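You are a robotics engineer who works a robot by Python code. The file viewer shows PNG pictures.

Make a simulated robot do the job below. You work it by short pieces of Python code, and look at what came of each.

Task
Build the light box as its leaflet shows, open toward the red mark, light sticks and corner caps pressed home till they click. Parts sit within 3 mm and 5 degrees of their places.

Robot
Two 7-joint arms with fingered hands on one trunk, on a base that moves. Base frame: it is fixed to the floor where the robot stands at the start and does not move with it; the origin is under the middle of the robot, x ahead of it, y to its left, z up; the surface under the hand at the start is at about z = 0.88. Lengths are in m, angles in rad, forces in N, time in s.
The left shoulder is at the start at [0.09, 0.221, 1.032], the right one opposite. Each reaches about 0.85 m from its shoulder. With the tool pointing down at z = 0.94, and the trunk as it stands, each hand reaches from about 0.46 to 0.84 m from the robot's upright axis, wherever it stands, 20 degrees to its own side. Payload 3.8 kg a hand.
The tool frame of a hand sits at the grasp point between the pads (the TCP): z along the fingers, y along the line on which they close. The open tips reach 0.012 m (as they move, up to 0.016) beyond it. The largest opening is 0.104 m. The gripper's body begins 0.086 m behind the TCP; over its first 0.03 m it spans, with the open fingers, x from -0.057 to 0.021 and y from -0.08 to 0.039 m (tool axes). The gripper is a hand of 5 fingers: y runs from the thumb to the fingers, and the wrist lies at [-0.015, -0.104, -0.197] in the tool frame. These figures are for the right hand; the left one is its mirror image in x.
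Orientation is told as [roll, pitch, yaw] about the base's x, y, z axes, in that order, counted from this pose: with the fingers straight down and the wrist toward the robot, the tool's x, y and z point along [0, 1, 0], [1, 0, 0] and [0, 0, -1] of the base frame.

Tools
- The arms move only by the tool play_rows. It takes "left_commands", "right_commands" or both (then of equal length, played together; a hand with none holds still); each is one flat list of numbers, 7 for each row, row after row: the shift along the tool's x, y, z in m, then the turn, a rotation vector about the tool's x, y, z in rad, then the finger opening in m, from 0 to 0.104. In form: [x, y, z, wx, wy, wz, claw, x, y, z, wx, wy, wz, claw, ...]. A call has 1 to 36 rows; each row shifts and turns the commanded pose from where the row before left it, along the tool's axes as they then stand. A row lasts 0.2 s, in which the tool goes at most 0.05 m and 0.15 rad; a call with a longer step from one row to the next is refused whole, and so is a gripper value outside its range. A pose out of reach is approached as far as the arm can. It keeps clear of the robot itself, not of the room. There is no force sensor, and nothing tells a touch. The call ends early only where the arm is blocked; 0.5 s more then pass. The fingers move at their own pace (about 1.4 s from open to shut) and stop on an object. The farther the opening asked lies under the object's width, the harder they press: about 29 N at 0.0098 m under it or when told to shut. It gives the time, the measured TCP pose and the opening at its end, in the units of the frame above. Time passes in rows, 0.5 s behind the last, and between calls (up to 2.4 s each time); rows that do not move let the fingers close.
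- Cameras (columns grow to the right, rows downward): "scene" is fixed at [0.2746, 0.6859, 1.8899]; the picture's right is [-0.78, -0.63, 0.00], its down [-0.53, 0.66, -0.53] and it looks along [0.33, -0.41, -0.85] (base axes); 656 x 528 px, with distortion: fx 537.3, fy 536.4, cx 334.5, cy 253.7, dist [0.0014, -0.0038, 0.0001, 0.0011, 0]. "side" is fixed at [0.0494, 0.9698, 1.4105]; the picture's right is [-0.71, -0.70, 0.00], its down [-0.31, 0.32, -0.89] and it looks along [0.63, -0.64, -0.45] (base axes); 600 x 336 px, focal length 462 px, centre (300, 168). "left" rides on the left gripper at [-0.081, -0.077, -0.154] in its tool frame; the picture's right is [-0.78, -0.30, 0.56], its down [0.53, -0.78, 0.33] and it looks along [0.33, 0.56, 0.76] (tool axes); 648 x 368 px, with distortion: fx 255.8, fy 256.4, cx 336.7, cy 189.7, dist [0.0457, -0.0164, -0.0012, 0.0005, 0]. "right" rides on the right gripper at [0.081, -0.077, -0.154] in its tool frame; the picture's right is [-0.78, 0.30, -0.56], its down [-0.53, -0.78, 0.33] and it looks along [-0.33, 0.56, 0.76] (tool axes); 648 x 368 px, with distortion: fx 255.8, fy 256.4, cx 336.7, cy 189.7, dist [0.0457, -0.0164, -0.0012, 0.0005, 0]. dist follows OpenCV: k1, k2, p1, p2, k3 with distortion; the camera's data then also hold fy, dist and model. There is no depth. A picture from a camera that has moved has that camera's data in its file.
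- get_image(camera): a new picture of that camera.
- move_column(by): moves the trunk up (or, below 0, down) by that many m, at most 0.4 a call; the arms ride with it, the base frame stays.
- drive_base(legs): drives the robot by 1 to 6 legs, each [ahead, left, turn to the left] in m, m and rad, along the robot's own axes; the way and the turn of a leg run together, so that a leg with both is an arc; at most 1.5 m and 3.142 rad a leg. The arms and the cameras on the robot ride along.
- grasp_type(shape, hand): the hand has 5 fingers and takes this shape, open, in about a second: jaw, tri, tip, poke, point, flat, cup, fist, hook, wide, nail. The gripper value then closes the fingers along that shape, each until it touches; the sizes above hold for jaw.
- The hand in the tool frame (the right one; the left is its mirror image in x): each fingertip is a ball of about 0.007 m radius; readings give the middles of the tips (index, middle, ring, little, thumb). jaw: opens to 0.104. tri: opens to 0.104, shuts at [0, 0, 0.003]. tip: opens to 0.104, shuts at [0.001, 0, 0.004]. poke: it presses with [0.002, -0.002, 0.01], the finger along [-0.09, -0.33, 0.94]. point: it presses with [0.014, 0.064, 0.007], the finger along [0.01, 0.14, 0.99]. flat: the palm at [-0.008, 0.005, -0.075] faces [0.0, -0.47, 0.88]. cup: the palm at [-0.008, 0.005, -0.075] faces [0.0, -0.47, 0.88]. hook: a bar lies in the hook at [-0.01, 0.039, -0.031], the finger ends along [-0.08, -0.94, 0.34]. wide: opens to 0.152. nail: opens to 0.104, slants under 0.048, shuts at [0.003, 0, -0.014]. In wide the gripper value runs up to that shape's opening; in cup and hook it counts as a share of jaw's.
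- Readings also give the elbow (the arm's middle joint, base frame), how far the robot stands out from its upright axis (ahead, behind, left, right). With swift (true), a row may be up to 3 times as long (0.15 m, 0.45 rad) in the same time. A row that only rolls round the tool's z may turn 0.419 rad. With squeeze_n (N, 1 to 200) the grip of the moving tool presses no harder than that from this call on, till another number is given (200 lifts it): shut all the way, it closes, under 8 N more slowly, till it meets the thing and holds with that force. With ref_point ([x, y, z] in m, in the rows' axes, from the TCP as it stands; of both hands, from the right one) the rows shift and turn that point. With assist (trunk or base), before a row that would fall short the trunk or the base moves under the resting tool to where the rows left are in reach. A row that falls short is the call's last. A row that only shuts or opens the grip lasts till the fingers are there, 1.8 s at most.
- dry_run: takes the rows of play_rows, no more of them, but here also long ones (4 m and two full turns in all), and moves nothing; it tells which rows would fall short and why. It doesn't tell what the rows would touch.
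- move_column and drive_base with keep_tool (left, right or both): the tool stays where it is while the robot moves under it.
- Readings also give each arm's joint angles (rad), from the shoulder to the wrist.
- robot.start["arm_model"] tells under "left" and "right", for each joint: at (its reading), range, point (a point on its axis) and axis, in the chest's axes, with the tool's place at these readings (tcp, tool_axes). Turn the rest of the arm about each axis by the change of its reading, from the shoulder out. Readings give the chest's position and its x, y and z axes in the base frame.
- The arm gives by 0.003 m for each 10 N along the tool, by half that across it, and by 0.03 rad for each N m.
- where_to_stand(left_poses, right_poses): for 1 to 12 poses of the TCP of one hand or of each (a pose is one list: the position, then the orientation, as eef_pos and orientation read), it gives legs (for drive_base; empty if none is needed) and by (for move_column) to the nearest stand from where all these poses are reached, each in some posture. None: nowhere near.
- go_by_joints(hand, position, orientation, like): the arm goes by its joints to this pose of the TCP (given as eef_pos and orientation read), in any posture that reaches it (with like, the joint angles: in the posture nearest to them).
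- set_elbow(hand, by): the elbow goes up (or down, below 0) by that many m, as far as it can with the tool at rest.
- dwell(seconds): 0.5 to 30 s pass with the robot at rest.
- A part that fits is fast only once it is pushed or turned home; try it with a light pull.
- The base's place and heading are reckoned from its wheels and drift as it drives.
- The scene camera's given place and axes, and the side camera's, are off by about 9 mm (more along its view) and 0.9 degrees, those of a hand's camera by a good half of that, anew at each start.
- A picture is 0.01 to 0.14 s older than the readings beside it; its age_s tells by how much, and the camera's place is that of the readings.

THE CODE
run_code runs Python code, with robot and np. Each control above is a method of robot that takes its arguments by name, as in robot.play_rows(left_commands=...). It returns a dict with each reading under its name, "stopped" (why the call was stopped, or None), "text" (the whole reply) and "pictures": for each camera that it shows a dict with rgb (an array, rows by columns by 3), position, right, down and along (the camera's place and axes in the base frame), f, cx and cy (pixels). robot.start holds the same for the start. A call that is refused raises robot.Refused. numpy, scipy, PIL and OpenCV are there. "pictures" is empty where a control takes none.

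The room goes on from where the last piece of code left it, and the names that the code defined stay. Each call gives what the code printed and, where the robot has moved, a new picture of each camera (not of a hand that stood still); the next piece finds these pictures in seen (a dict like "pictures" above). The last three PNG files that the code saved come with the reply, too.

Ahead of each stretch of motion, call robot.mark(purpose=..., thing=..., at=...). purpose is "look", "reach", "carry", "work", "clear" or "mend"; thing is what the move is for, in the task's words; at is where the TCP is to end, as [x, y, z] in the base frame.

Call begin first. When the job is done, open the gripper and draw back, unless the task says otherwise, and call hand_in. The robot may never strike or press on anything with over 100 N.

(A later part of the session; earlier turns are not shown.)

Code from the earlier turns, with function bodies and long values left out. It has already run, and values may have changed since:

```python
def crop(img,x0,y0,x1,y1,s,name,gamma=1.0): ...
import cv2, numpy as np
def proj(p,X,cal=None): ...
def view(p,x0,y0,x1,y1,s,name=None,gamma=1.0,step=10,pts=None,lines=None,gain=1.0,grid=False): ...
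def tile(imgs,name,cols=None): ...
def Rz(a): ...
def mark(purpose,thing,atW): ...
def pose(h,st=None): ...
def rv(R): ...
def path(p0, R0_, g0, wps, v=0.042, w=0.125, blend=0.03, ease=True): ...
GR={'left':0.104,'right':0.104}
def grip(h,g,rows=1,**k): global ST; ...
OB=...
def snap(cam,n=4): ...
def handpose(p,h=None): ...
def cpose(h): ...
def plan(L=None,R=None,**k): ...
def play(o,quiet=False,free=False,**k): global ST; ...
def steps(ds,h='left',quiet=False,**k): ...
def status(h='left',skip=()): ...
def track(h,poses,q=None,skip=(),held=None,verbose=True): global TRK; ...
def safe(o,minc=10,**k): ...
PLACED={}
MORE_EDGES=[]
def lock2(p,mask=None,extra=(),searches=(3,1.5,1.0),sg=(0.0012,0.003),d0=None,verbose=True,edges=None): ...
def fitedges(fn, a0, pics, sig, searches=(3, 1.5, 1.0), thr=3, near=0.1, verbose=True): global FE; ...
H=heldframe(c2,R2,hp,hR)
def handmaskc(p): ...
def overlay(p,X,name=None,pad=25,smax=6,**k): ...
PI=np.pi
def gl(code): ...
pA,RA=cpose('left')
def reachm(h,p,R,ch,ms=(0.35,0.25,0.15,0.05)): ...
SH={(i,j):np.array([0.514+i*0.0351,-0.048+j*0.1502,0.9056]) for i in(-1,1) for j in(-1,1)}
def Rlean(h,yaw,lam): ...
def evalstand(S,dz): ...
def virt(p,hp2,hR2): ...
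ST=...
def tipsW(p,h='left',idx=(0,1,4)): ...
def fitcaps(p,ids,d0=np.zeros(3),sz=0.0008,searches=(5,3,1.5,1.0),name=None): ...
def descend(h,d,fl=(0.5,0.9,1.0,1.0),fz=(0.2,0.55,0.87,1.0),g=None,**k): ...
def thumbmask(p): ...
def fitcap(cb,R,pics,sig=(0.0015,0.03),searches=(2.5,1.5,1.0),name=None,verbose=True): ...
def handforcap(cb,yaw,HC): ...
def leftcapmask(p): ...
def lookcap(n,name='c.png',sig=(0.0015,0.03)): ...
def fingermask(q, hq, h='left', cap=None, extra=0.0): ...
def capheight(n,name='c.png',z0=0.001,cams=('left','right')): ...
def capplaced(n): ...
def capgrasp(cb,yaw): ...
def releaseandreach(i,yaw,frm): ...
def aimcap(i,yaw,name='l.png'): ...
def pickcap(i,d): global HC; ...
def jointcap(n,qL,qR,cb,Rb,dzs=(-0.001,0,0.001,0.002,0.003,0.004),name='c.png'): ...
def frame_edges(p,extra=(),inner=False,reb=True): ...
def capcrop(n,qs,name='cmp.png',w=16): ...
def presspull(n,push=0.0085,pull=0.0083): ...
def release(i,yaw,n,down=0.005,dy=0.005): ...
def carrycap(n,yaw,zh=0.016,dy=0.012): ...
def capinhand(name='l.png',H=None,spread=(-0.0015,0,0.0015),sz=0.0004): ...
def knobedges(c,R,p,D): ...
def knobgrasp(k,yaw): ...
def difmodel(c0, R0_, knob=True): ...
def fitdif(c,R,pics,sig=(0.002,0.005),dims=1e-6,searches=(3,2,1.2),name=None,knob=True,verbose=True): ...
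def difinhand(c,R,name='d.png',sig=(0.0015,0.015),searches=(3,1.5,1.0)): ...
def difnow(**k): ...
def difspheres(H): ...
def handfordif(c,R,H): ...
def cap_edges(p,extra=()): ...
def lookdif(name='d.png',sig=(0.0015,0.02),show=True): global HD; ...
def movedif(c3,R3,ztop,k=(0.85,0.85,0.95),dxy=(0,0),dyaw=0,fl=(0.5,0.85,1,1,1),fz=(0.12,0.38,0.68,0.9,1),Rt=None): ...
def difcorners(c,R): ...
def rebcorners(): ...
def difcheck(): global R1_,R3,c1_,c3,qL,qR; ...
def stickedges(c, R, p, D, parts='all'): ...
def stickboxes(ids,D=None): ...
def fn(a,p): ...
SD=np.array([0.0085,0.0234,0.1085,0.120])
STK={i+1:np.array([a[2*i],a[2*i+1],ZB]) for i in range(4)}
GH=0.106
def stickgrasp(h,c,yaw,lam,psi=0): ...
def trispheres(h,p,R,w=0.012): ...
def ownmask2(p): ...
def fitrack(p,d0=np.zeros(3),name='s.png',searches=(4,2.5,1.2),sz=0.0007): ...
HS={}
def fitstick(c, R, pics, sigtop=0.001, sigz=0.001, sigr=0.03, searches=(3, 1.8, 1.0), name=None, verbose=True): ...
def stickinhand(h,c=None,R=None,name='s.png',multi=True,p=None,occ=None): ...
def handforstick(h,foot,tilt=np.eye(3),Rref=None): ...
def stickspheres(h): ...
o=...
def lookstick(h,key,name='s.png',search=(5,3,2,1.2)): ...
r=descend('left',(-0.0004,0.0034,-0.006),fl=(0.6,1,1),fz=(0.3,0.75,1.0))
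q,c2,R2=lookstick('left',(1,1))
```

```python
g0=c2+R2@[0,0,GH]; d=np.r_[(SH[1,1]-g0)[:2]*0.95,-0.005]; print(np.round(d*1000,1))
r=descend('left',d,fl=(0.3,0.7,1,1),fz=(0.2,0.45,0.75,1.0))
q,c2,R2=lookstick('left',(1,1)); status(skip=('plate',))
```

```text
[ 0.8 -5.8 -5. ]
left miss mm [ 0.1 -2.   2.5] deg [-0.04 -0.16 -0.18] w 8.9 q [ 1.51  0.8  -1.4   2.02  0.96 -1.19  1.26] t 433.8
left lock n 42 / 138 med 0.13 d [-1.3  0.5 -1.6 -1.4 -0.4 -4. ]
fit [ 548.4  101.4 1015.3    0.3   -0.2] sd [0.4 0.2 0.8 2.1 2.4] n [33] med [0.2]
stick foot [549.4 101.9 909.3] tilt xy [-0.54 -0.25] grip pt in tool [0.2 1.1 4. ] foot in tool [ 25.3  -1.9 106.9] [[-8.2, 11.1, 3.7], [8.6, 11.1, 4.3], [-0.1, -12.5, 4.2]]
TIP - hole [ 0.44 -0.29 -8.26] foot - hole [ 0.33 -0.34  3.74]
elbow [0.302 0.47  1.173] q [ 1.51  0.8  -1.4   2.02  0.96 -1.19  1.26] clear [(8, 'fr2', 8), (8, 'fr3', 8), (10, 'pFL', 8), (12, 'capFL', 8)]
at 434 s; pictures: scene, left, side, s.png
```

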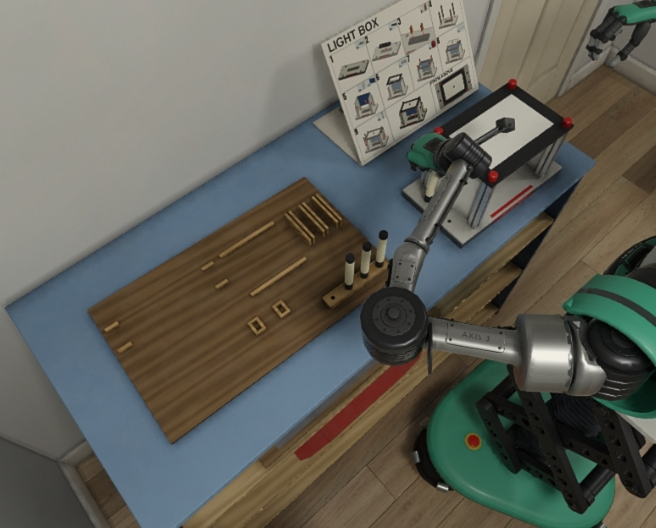

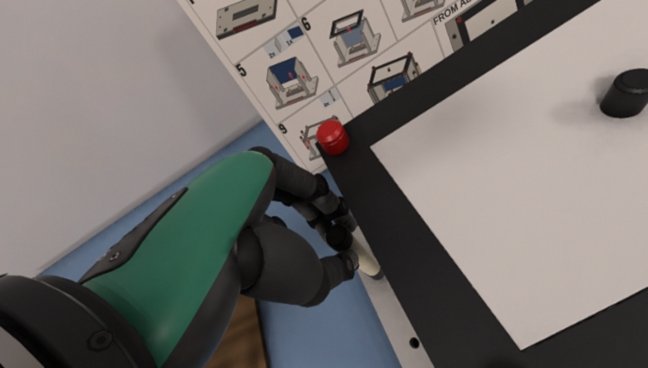

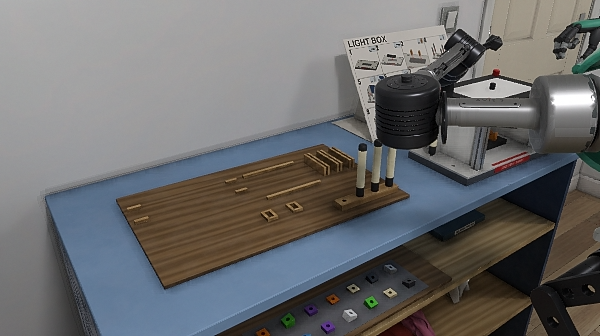

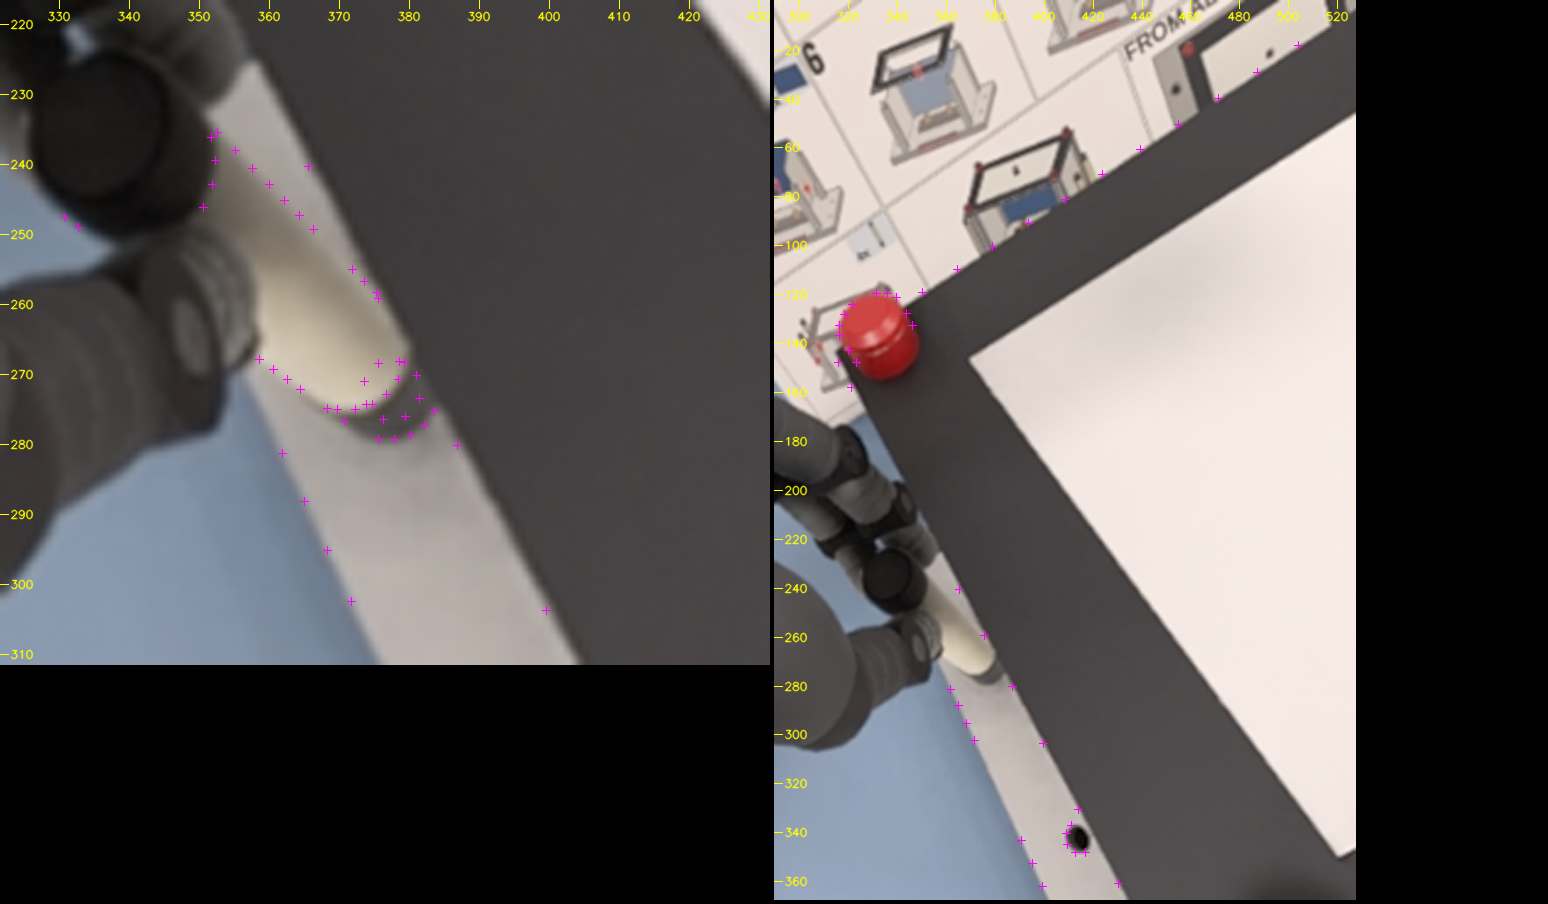

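```python
mark('work','light stick',cpose('left')[0]-[0,0,0.007])
def zinfo(h,q,key): print('hand z over hole %.1f cmd %.1f reading %.1f'%((handpose(q)[0][2]-SH[key][2])*1000,(cpose(h)[0][2]-SH[key][2])*1000,(pose(h)[0][2]-SH[key][2])*1000))
zinfo('left',q,(1,1))
steps([(0.0003,0.0003,-0.002),(0,0,-0.0025),(0,0,-0.002),(0,0,0)],'left',squeeze_n=14)
q,c2,R2=lookstick('left',(1,1)); zinfo('left',q,(1,1))
```

```text
hand z over hole 113.6 cmd 110.9 reading 113.4
steps read [-0.9  1.4 -3.1] off [-1.2 -0.9  5.9] [-0.07 -0.44 -0.18] w 0.0101
left lock n 43 / 137 med 0.19 d [-1.4 -0.2  0.2 -0.6 -1.1 -3.2]
fit [ 548.4  101.9 1013.9    0.     0.1] sd [0.4 0.2 0.8 1.9 2.8] n [36] med [0.22]
stick foot [556.1 105.3 908.2] tilt xy [-4.2  -1.82] grip pt in tool [0.5 1.3 3.1] foot in tool [ 29.2   4.  105. ] [[-7.9, 11.0, 4.1], [8.6, 11.1, 4.3], [0.0, -11.4, 1.6]]
TIP - hole [ 7.92  3.44 -9.33] foot - hole [7.04 3.06 2.64]
hand z over hole 111.3 cmd 104.4 reading 110.3
at 435 s; pictures: scene, side, s.png
```

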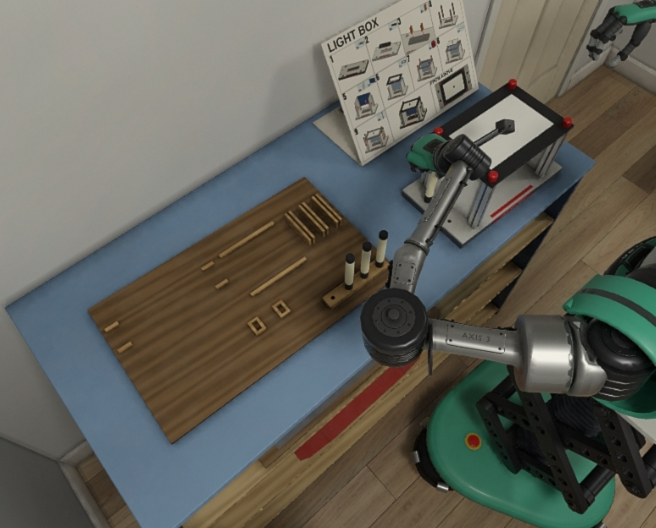

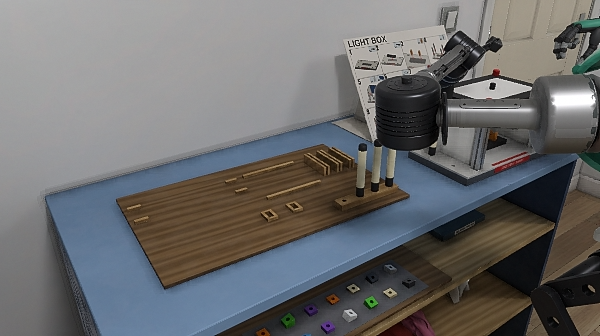

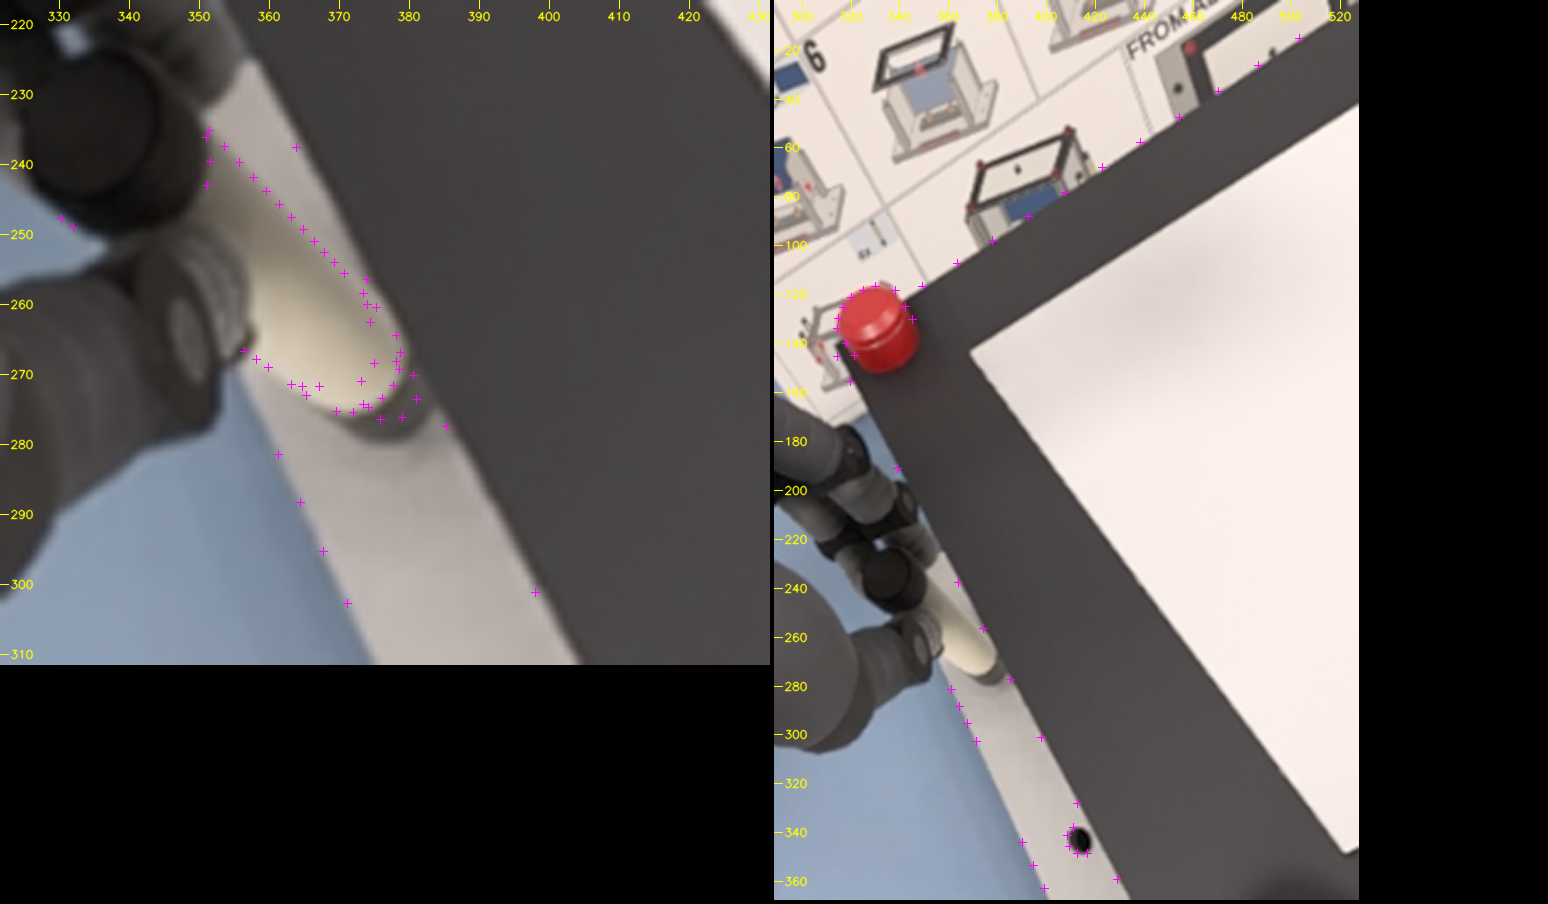

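```python
import inspect
print(pose('left'), cpose('left'))
print(HS)
```

```text
(array([0.5479, 0.1034, 1.0159]), array([[ 0.112 ,  0.9936,  0.0174],
       [ 0.9666, -0.1049, -0.234 ],
       [-0.2307,  0.043 , -0.9721]])) (array([0.5491, 0.1043, 1.01  ]), array([[ 0.1071,  0.9942,  0.0106],
       [ 0.9672, -0.1017, -0.2328],
       [-0.2304,  0.0352, -0.9725]]))
{'left': (array([0.0292, 0.004 , 0.105 ]), array([[ 0.0932,  0.9579, -0.2715],
       [ 0.9943, -0.1038, -0.025 ],
       [-0.0521, -0.2676, -0.9621]]))}
at 435 s; pictures: none, as the robot has not moved
```

```python
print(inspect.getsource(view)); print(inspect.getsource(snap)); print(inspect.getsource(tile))
pA=snap('left',6); sA=snap('side',6); cA=snap('scene',6)
H=SH[(1,1)]
def crop(p,X,r,z,**k):
    uv=proj(p,np.array([X]))[0]; return view(p,uv[0]-r,uv[1]-r,uv[0]+r,uv[1]+r,z,**k)
tile([crop(pA,H,50,7,gamma=0.7,gain=1.2),crop(sA,H+[0,0,0.05],50,7),crop(cA,H+[0,0,0.05],50,7)],'s.png')
```

```text
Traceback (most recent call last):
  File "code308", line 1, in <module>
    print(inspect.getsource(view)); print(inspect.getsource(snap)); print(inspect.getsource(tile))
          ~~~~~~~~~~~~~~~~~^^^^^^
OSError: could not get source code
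at 435 s; pictures: none, as the robot has not moved
```

```python
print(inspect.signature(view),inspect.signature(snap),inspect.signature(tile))
pA=snap('left',6); sA=snap('side',6); cA=snap('scene',6)
H=SH[(1,1)]
def crop(p,X,r,z,**k):
    uv=proj(p,np.array([X]))[0]; return view(p,uv[0]-r,uv[1]-r,uv[0]+r,uv[1]+r,z,**k)
tile([crop(pA,H,50,6,gamma=0.7,gain=1.2),crop(sA,H+[0,0,0.05],50,6),crop(cA,H+[0,0,0.05],50,6)],'s.png')
```

```text
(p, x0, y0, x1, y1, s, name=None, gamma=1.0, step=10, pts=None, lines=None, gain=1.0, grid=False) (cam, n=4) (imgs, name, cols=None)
at 435 s; pictures: s.png
```

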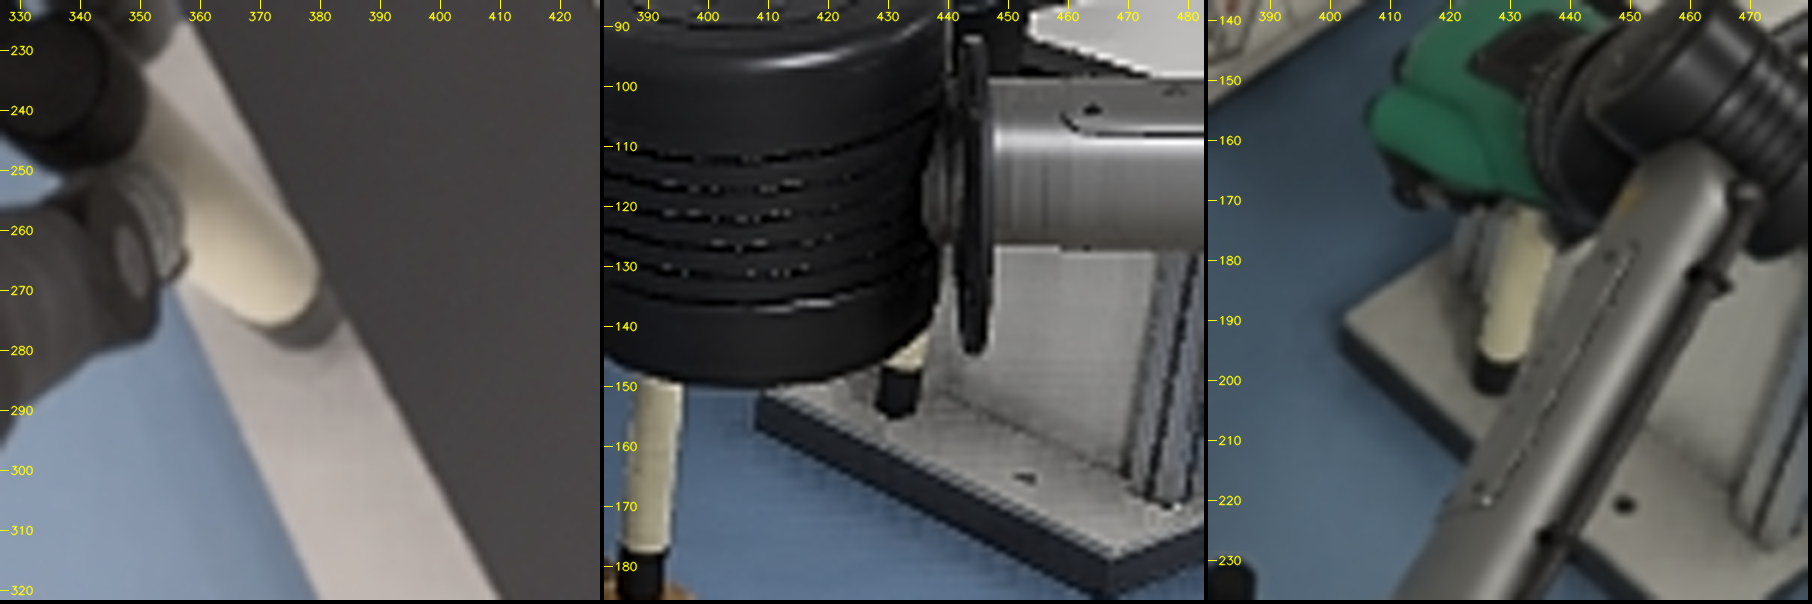

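```python
def ringpts(c,r,n=16): return [c+[r*np.cos(t),r*np.sin(t),0] for t in np.linspace(0,2*PI,n,endpoint=False)]
ims=[]
for p in (sA,cA):
    P_=ringpts(H,0.0085)+ringpts(H+[0,0,0.0234],0.0085)+ringpts(SH[(-1,1)],0.0045,8)
    uv=proj(p,np.array([(H+SH[(-1,1)])/2+[0,0,0.01]]))[0]
    ims.append(view(p,uv[0]-25,uv[1]-28,uv[0]+25,uv[1]+22,16,pts=P_,gamma=0.8))
tile(ims,'s.png')
```

```text
at 435 s; pictures: s.png
```

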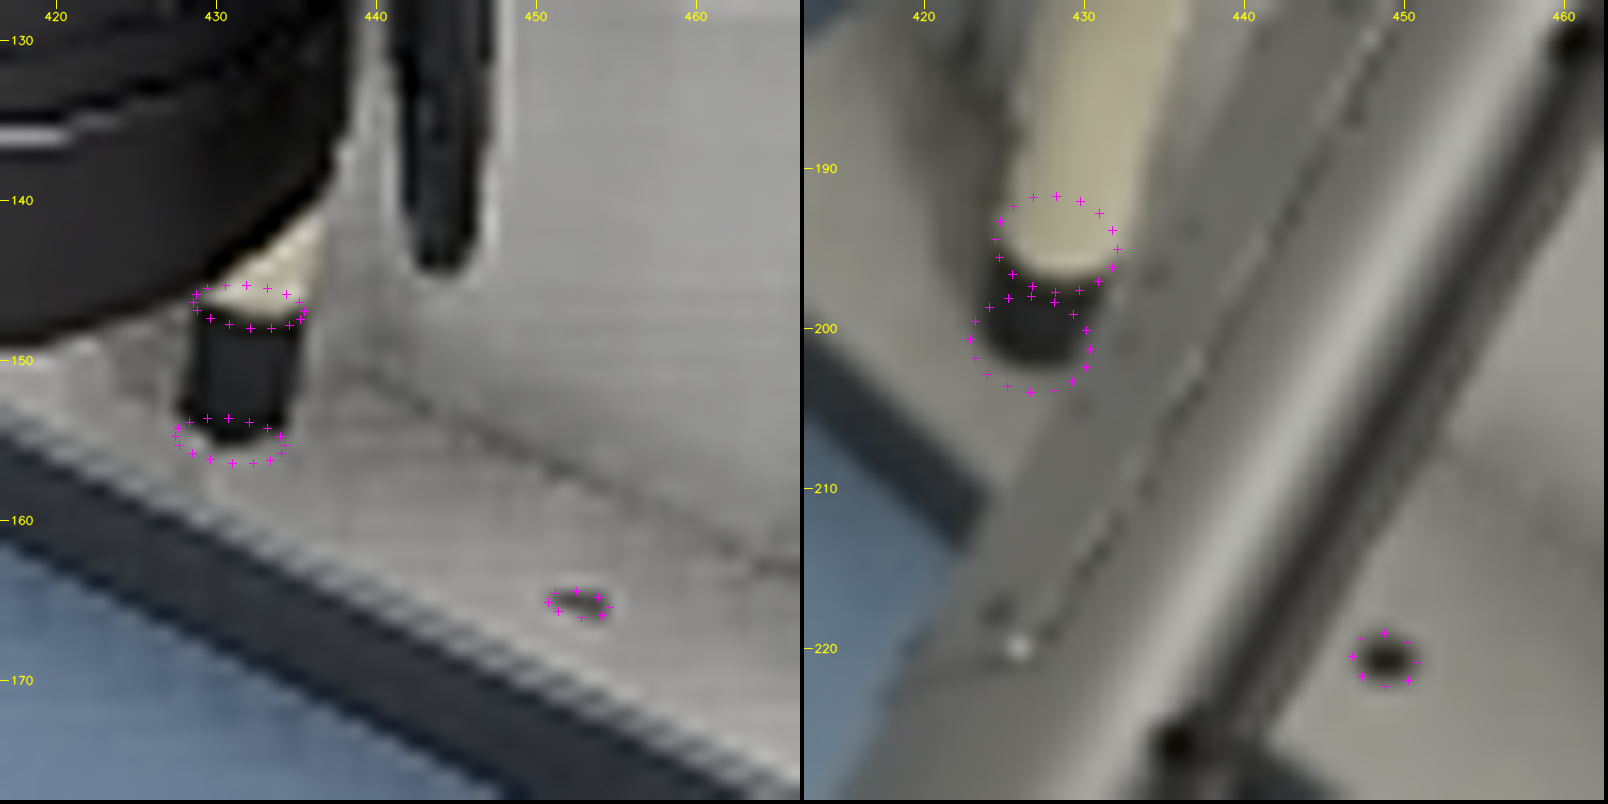

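```python
from scipy.ndimage import map_coordinates
def seat(key,pics=None,show=None,base=None):
    """height of collar top (should be 23.4) along the camera-facing generator"""
    H=SH[key] if base is None else base; out=[]; ims=[]
    pics=pics or [snap('side',8),snap('scene',8)]
    for p in pics:
        v=np.array(p['position'])-H; v[2]=0; v/=np.linalg.norm(v); zs=np.arange(-8,40,0.25)*1e-3; prof=0
        for a in(-0.35,0,0.35):
            u=Rz(a)@v; uv=proj(p,H+0.0085*u+zs[:,None]*[0,0,1]); g=np.asarray(p['rgb'],float).mean(2)
            prof=prof+map_coordinates(g,[uv[:,1],uv[:,0]],order=3)/3
        d=np.gradient(prof); m=zs>0.014; w=np.clip(d*m-0.5*d[m].max(),0,None); top=(w*zs).sum()/w.sum()
        m=zs<0.012; w=np.clip(-d*m-0.5*(-d[m]).max(),0,None); bot=(w*zs).sum()/max(w.sum(),1e-9)
        out.append((round(top*1000-23.4,1),round(bot*1000,1)))
        uv=proj(p,np.array([H+[0,0,0.012]]))[0]; ims.append(view(p,uv[0]-18,uv[1]-18,uv[0]+18,uv[1]+18,14,pts=ringpts(H,0.0085)+ringpts(H+[0,0,0.0234],0.0085),gamma=0.8))
    if show: tile(ims,show)
    print('seat (collar top, foot) above home',out); return out
seat((1,1),[sA,cA])
h='left'
mark('work','light stick 1',SH[(1,1)]+[0,0,0.107])
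grip(h,0,squeeze_n=24)
print(pose(h)[0]-cpose(h)[0], ST['left_grip_width'])
steps([(0,0,-0.0015),(0,0,-0.0015),(0,0,0)],h)
seat((1,1),show='s.png')
```

```text
seat (collar top, foot) above home [(np.float64(2.9), np.float64(3.1)), (np.float64(3.7), np.float64(5.1))]
grip 0.008 [[-0.0089, 0.0108, 0.0045], [0.0069, 0.0117, 0.0035], [0.025, -0.0036, -0.0655], [0.0373, -0.0045, -0.0712], [-0.0019, -0.0111, 0.0024]] None
[ 0.0004 -0.      0.0052] 0.008
steps read [ 0.3 -1.2 -2.9] off [ 0.6 -1.2  5.3] [ 0.06 -0.34 -0.06] w 0.008
seat (collar top, foot) above home [(np.float64(-0.8), np.float64(0.7)), (np.float64(-0.0), np.float64(1.1))]
at 436 s; pictures: scene, left, side, s.png
```

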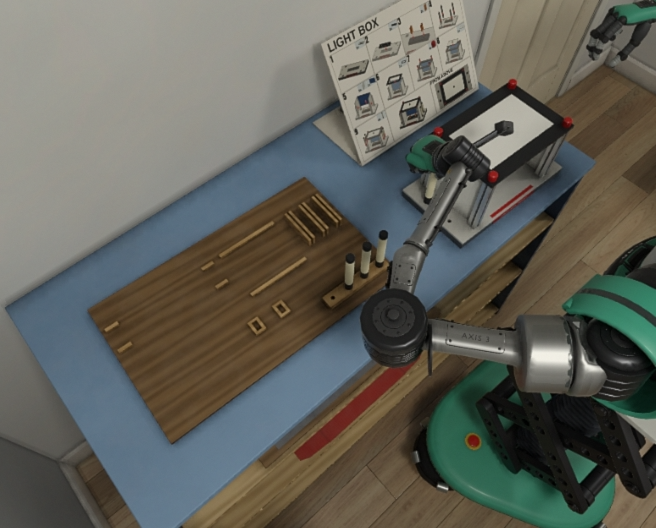

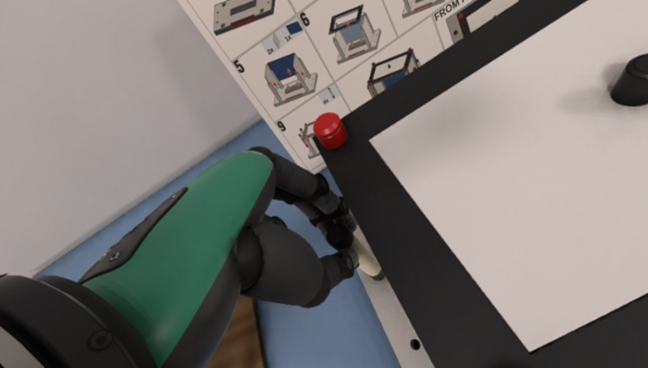

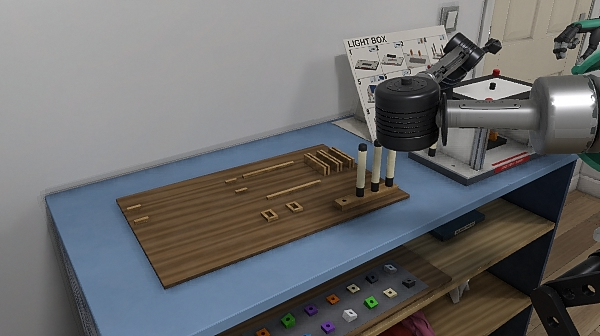

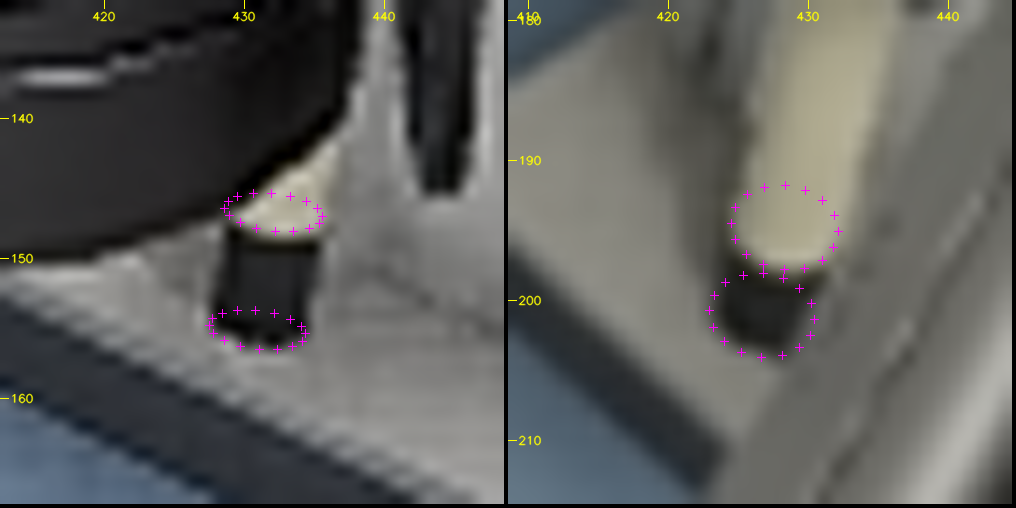

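```python
mark('work','light stick 1',SH[(1,1)]+[0,0,0.109])
steps([(0,0,0.004),(0,0,0.0035),(0,0,0)],h)
seat((1,1),show='s.png'); print(pose(h)[0]-SH[(1,1)])
```

```text
steps read [-1.4  1.   0.9] off [-0.7 -0.2 -1.3] [ 0.31 -0.14 -0.06] w 0.0075
seat (collar top, foot) above home [(np.float64(-1.2), np.float64(0.1)), (np.float64(-0.6), np.float64(0.9))]
[-0.0008  0.002   0.1076]
at 437 s; pictures: scene, side, s.png
```

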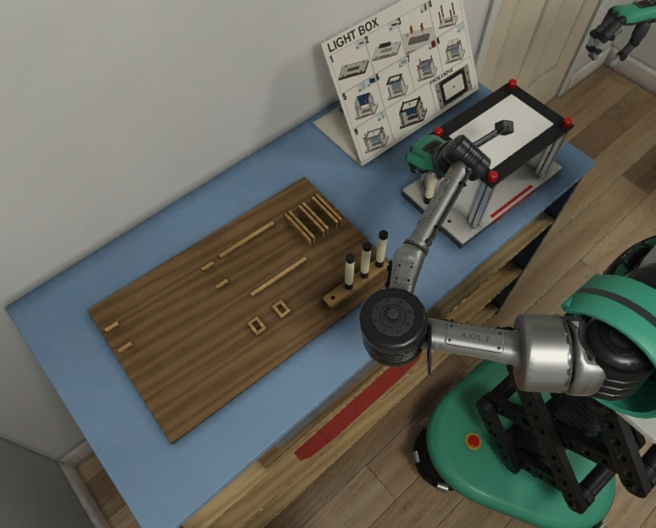

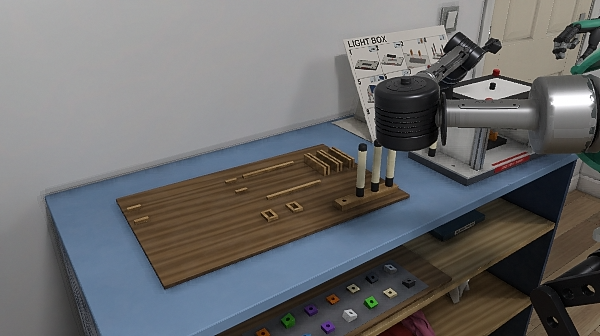

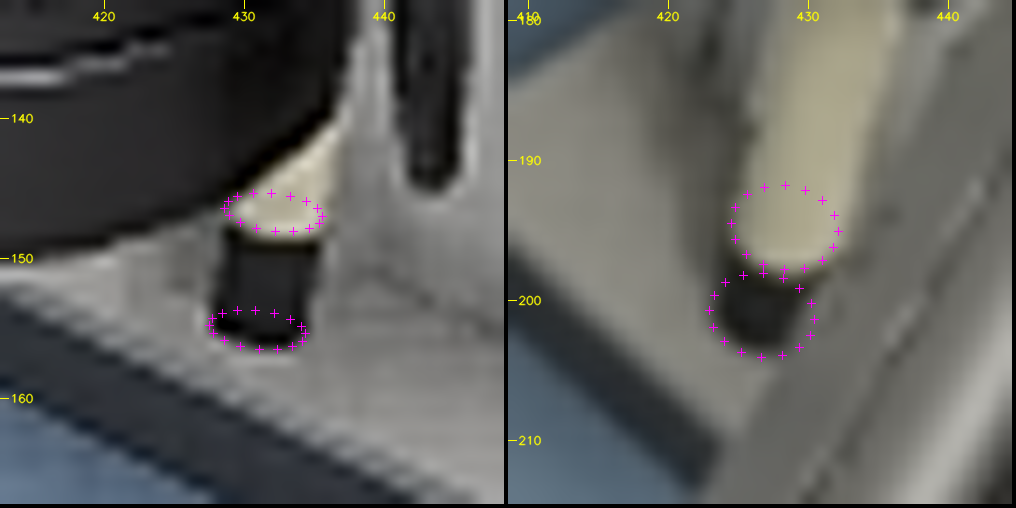

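```python
zinfo(h,snap(h,2),(1,1))
print({k:v for k,v in OB.items() if k.startswith('st')}); print(list(OB.keys())); print(list(PLACED.keys()))
```

```text
hand z over hole 107.8 cmd 108.9 reading 107.6
{'st2': (np.float64(0.4867919148676609), np.float64(0.5047919148676608), np.float64(0.3717366555339661), np.float64(0.38973665553396614), 0.89, 1.023), 'st3': (np.float64(0.48654473005798493), np.float64(0.504544730057985), np.float64(0.3297813460200674), np.float64(0.34778134602006744), 0.89, 1.023), 'st4': (np.float64(0.48626112664700005), np.float64(0.5042611266470001), np.float64(0.28774033056778964), np.float64(0.30574033056778965), 0.89, 1.023)}
['table', 'tray', 'plate', 'st2', 'st3', 'st4', 'leaf1', 'leaf2', 'leaf3', 'leaf4', 'wall', 'bar', 'h1', 'h2', 'pFL', 'pNR', 'rack', 'pFR', 'pNL', 'wl', 'wr', 'wb', 'cab', 'fr0', 'fr1', 'fr2', 'fr3', 'capNL', 'capFL', 'capFR', 'capNR', 'dif', 'knob']
['wl', 'wr', 'wb', 'fr0', 'fr1', 'fr2', 'fr3', 'capNL', 'capFL', 'capFR', 'capNR', 'dif']
at 437 s; pictures: none, as the robot has not moved
```

```python
H=SH[(1,1)]
def addstick(key):
    H=SH[key]; PLACED[('st',)+key]=(H+[0,0,0.06],np.eye(3),np.array([0.017,0.017,0.12])); OB['S%d%d'%key]=(H[0]-0.009,H[0]+0.009,H[1]-0.009,H[1]+0.009,0.9,H[2]+0.12)
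addstick((1,1))
pc_,Rc_=cpose(h); pg,Rg=stickgrasp(h,STK[2]+[0.001,0.001,0],-6,15)
print(pc_,pg,np.degrees(rv(Rc_@Rg.T)))
p0_=pc_+[0,0,-0.0015]
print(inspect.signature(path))
sv=GR[h]; GR[h]=0.032
o=plan(L=[(p0_+[0,0.006,0.034],Rc_,0.032),(p0_+[-0.005,0.05,0.05],Rc_,0.032),(pg+[0,-0.05,0.055],Rg,0.032),(pg+[0,0,0.032],Rg,0.032)],blend=0.03)
GR[h]=sv
print(len(o[h])); print(np.round([q[0] for q in o[h]],3))
track(h,o[h],skip=('S11',)); track(h,o[h][2:])
track(h,[(p0_,Rc_,0.032)],skip=('S11',))
```

```text
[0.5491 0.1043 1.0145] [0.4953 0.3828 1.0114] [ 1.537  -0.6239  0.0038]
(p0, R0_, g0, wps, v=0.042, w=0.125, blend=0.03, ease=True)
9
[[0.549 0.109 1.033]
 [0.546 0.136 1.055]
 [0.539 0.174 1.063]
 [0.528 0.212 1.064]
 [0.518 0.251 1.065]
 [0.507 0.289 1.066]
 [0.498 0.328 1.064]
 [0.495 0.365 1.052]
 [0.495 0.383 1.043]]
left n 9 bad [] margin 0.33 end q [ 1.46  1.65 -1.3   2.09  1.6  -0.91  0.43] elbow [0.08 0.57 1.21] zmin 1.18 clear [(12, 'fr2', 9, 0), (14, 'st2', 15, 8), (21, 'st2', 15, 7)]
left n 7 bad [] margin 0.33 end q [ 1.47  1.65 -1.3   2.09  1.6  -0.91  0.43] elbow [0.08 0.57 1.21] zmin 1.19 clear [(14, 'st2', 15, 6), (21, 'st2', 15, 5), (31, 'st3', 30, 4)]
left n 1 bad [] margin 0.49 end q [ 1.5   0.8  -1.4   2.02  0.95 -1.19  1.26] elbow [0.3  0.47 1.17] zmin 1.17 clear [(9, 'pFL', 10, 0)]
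at 437 s; pictures: none, as the robot has not moved
```

```python
mark('clear','light stick 1',p0_+[0,0.006,0.034])
play({h:[(p0_,Rc_,0.02),(p0_,Rc_,0.032),(p0_+[0,0.001,0.004],Rc_,0.032)]},quiet=True)
print(ST['left_grip_width'])
o=plan(L=[(p0_+[0,0.006,0.036],Rc_,0.032),(p0_+[-0.005,0.05,0.052],Rc_,0.032),(pg+[0,-0.05,0.055],Rg,0.032),(pg+[0,0,0.032],Rg,0.032)],blend=0.03)
mark('reach','light stick 2',pg)
if safe(o,8,skip=('S11',)): play(o,free=True)
p=snap(h,6); p['mask']=ownmask2(p); dK=fitrack(p); print(dK*1000); seat((1,1),show='s2.png')
```

```text
0.0326
left n 9 bad [] margin 0.33 end q [ 1.46  1.65 -1.29  2.09  1.6  -0.92  0.43] elbow [0.08 0.57 1.21] zmin 1.18 clear [(13, 'fr2', 9, 0), (14, 'st2', 15, 8), (21, 'st2', 15, 7)]
dry 9 rows: every row is in reach
left miss mm [ 0.2  1.2 -0.1] deg [ 0.06 -0.23  0.12] w 32.6 q [ 1.41  1.66 -1.24  2.1   1.6  -0.91  0.44] t 441.0
fit [ 0.4  1.5 -0.3] sd [0.1 0.1 0.3] n [192] med [0.19]
[ 0.42    1.5407 -0.3003]
seat (collar top, foot) above home [(np.float64(-1.2), np.float64(0.1)), (np.float64(-0.5), np.float64(0.9))]
at 441 s; pictures: scene, left, side, s.png, s2.png
```

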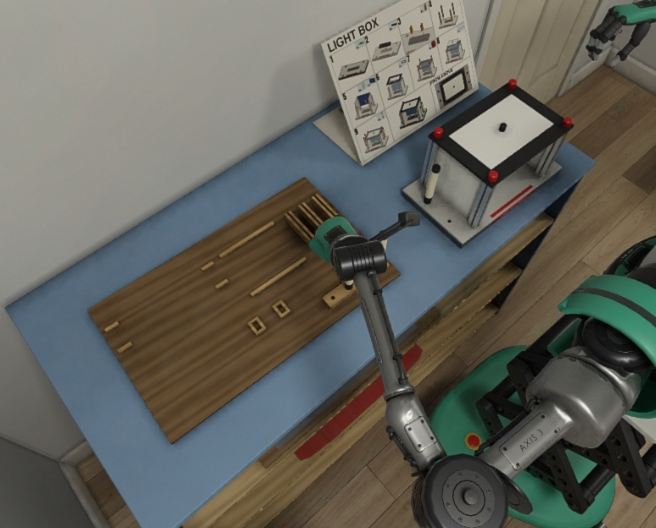

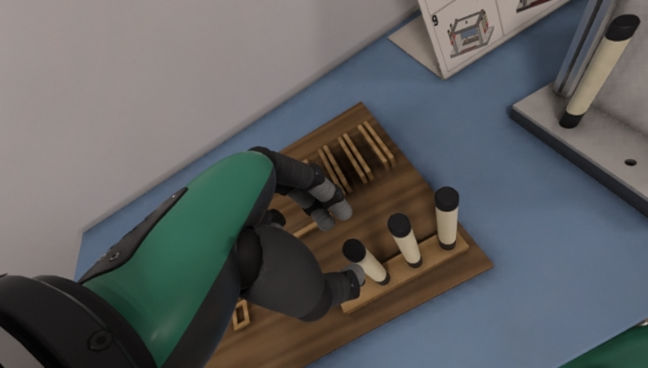

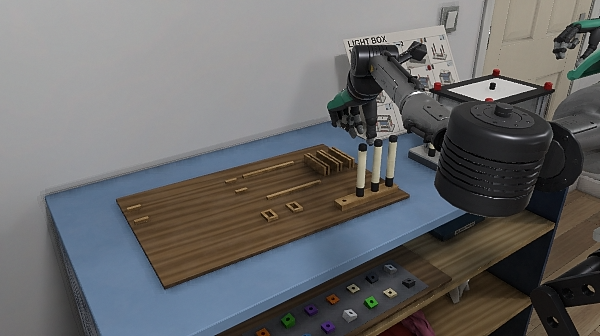

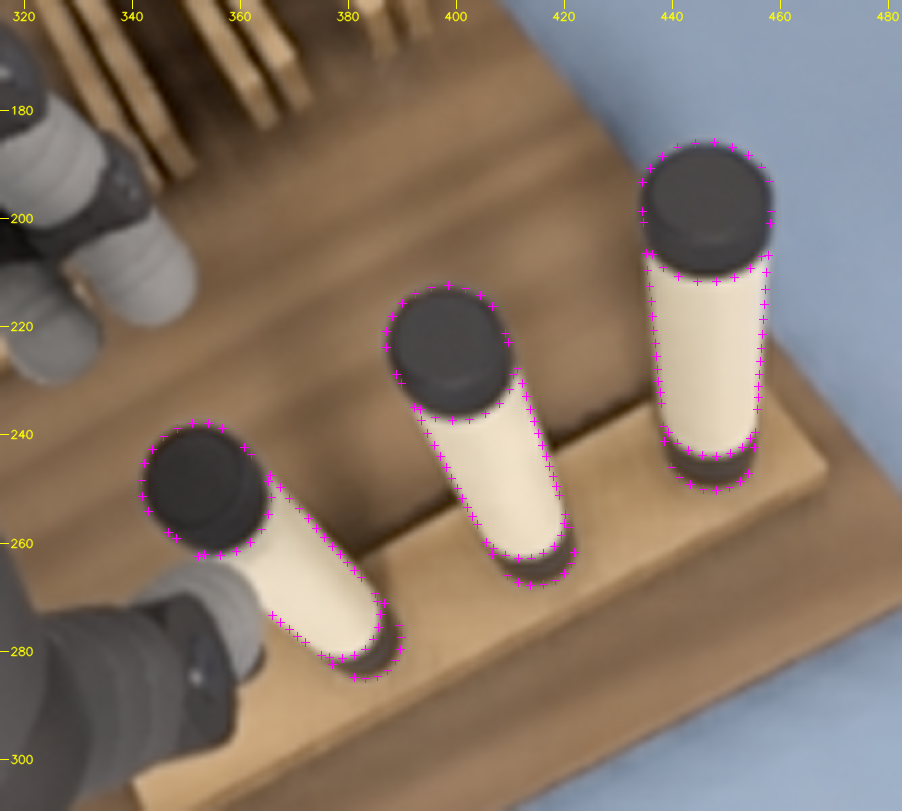

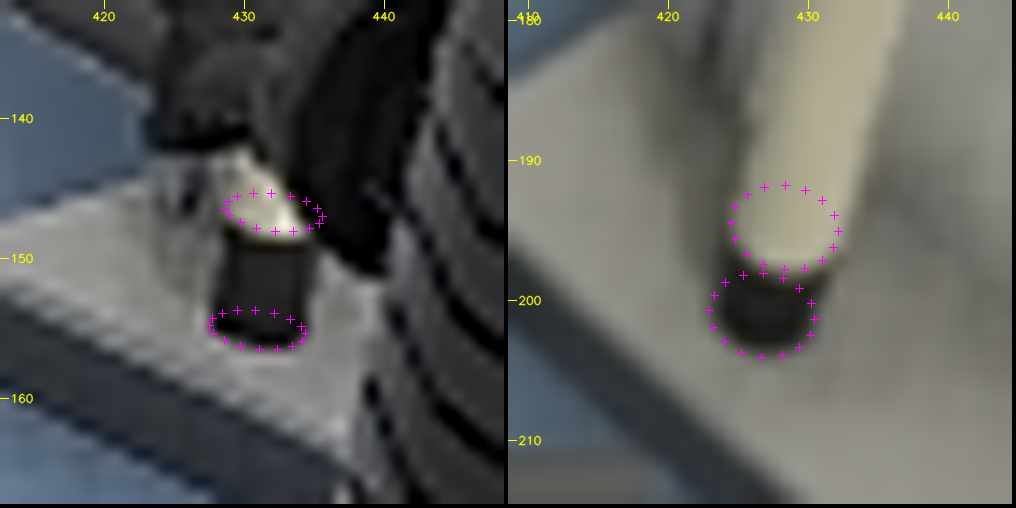

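```python
pg,Rg=stickgrasp(h,STK[2]+dK,-6,15); hp,hR=handpose(p); d=pg-hp; print(np.round(d*1000,1))
mark('reach','light stick 2',pg)
descend(h,d)
p=snap(h,6); p['mask']=ownmask2(p); dK=fitrack(p,dK); hp,hR=handpose(p)
print('axis pt in tool',np.round((STK[2]+dK+[0,0,GH]-hp)@hR*1000,1), 'world',np.round((stickgrasp(h,STK[2]+dK,-6,15)[0]-hp)*1000,1))
```

```text
[ -0.3  -1.2 -33.2]
left miss mm [-0.2 -0.1 -0.3] deg [ 0.04 -0.17  0.09] w 32.6 q [ 1.35  1.66 -1.29  2.1   1.55 -0.82  0.45] t 442.3
fit [ 1.  -0.1 -0.7] sd [0.1 0.1 0.3] n [187] med [0.19]
axis pt in tool [0.1 1.2 3.8] world [-0.3  0.1 -0.3]
at 442 s; pictures: scene, left, side, s.png
```

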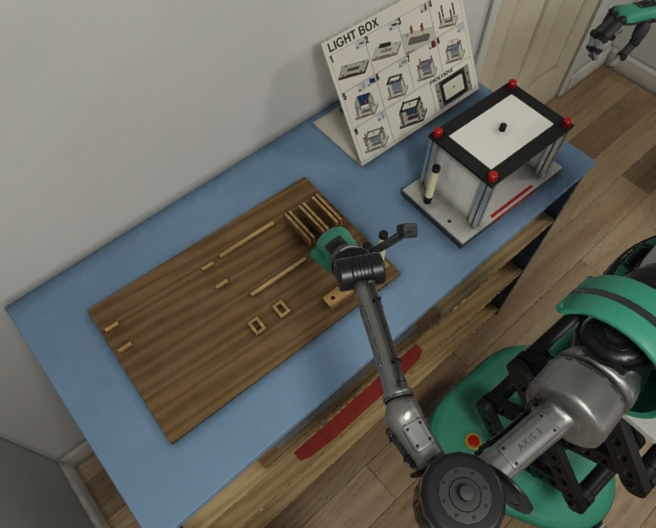

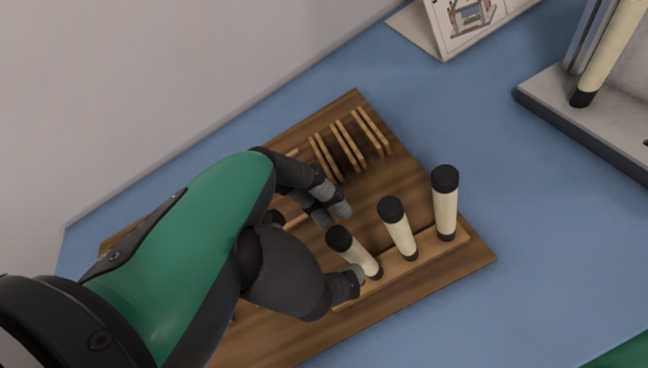

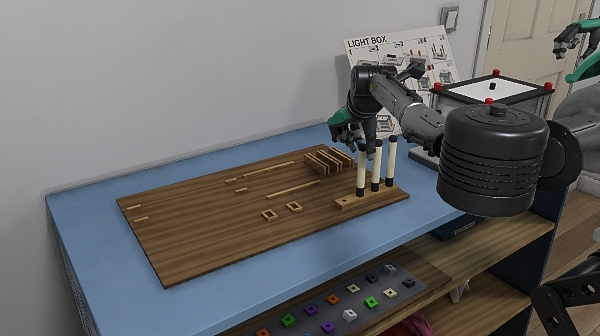

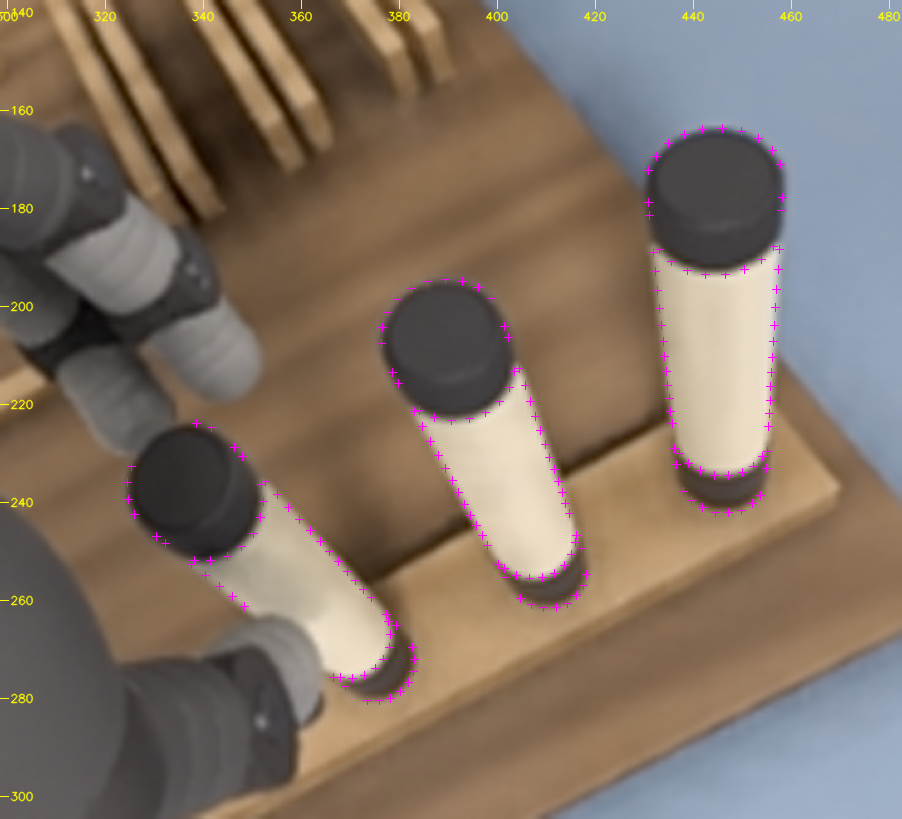

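```python
grip(h,0,squeeze_n=10)
c2,R2,p=stickinhand(h,STK[2]+dK,np.eye(3))
```

```text
grip 0.0093 [[-0.0091, 0.0086, 0.004], [0.0091, 0.0113, 0.0046], [0.025, -0.0081, -0.0571], [0.0363, -0.007, -0.0633], [-0.0004, -0.0157, 0.0029]] None
fit [ 495.   381.4 1006.5   -1.    -0.9] sd [0.4 0.1 0.8 1.8 2.4] n [42] med [0.12]
stick foot [497.1 380.5 900.5] tilt xy [-1.13  0.49] grip pt in tool [ 1.  -0.8  4.2] foot in tool [ 27.5  -2.1 106.9] [[-9.1, 8.6, 4.0], [9.1, 11.3, 4.6], [-0.4, -15.7, 2.9]]
at 444 s; pictures: scene, left, side, s.png
```

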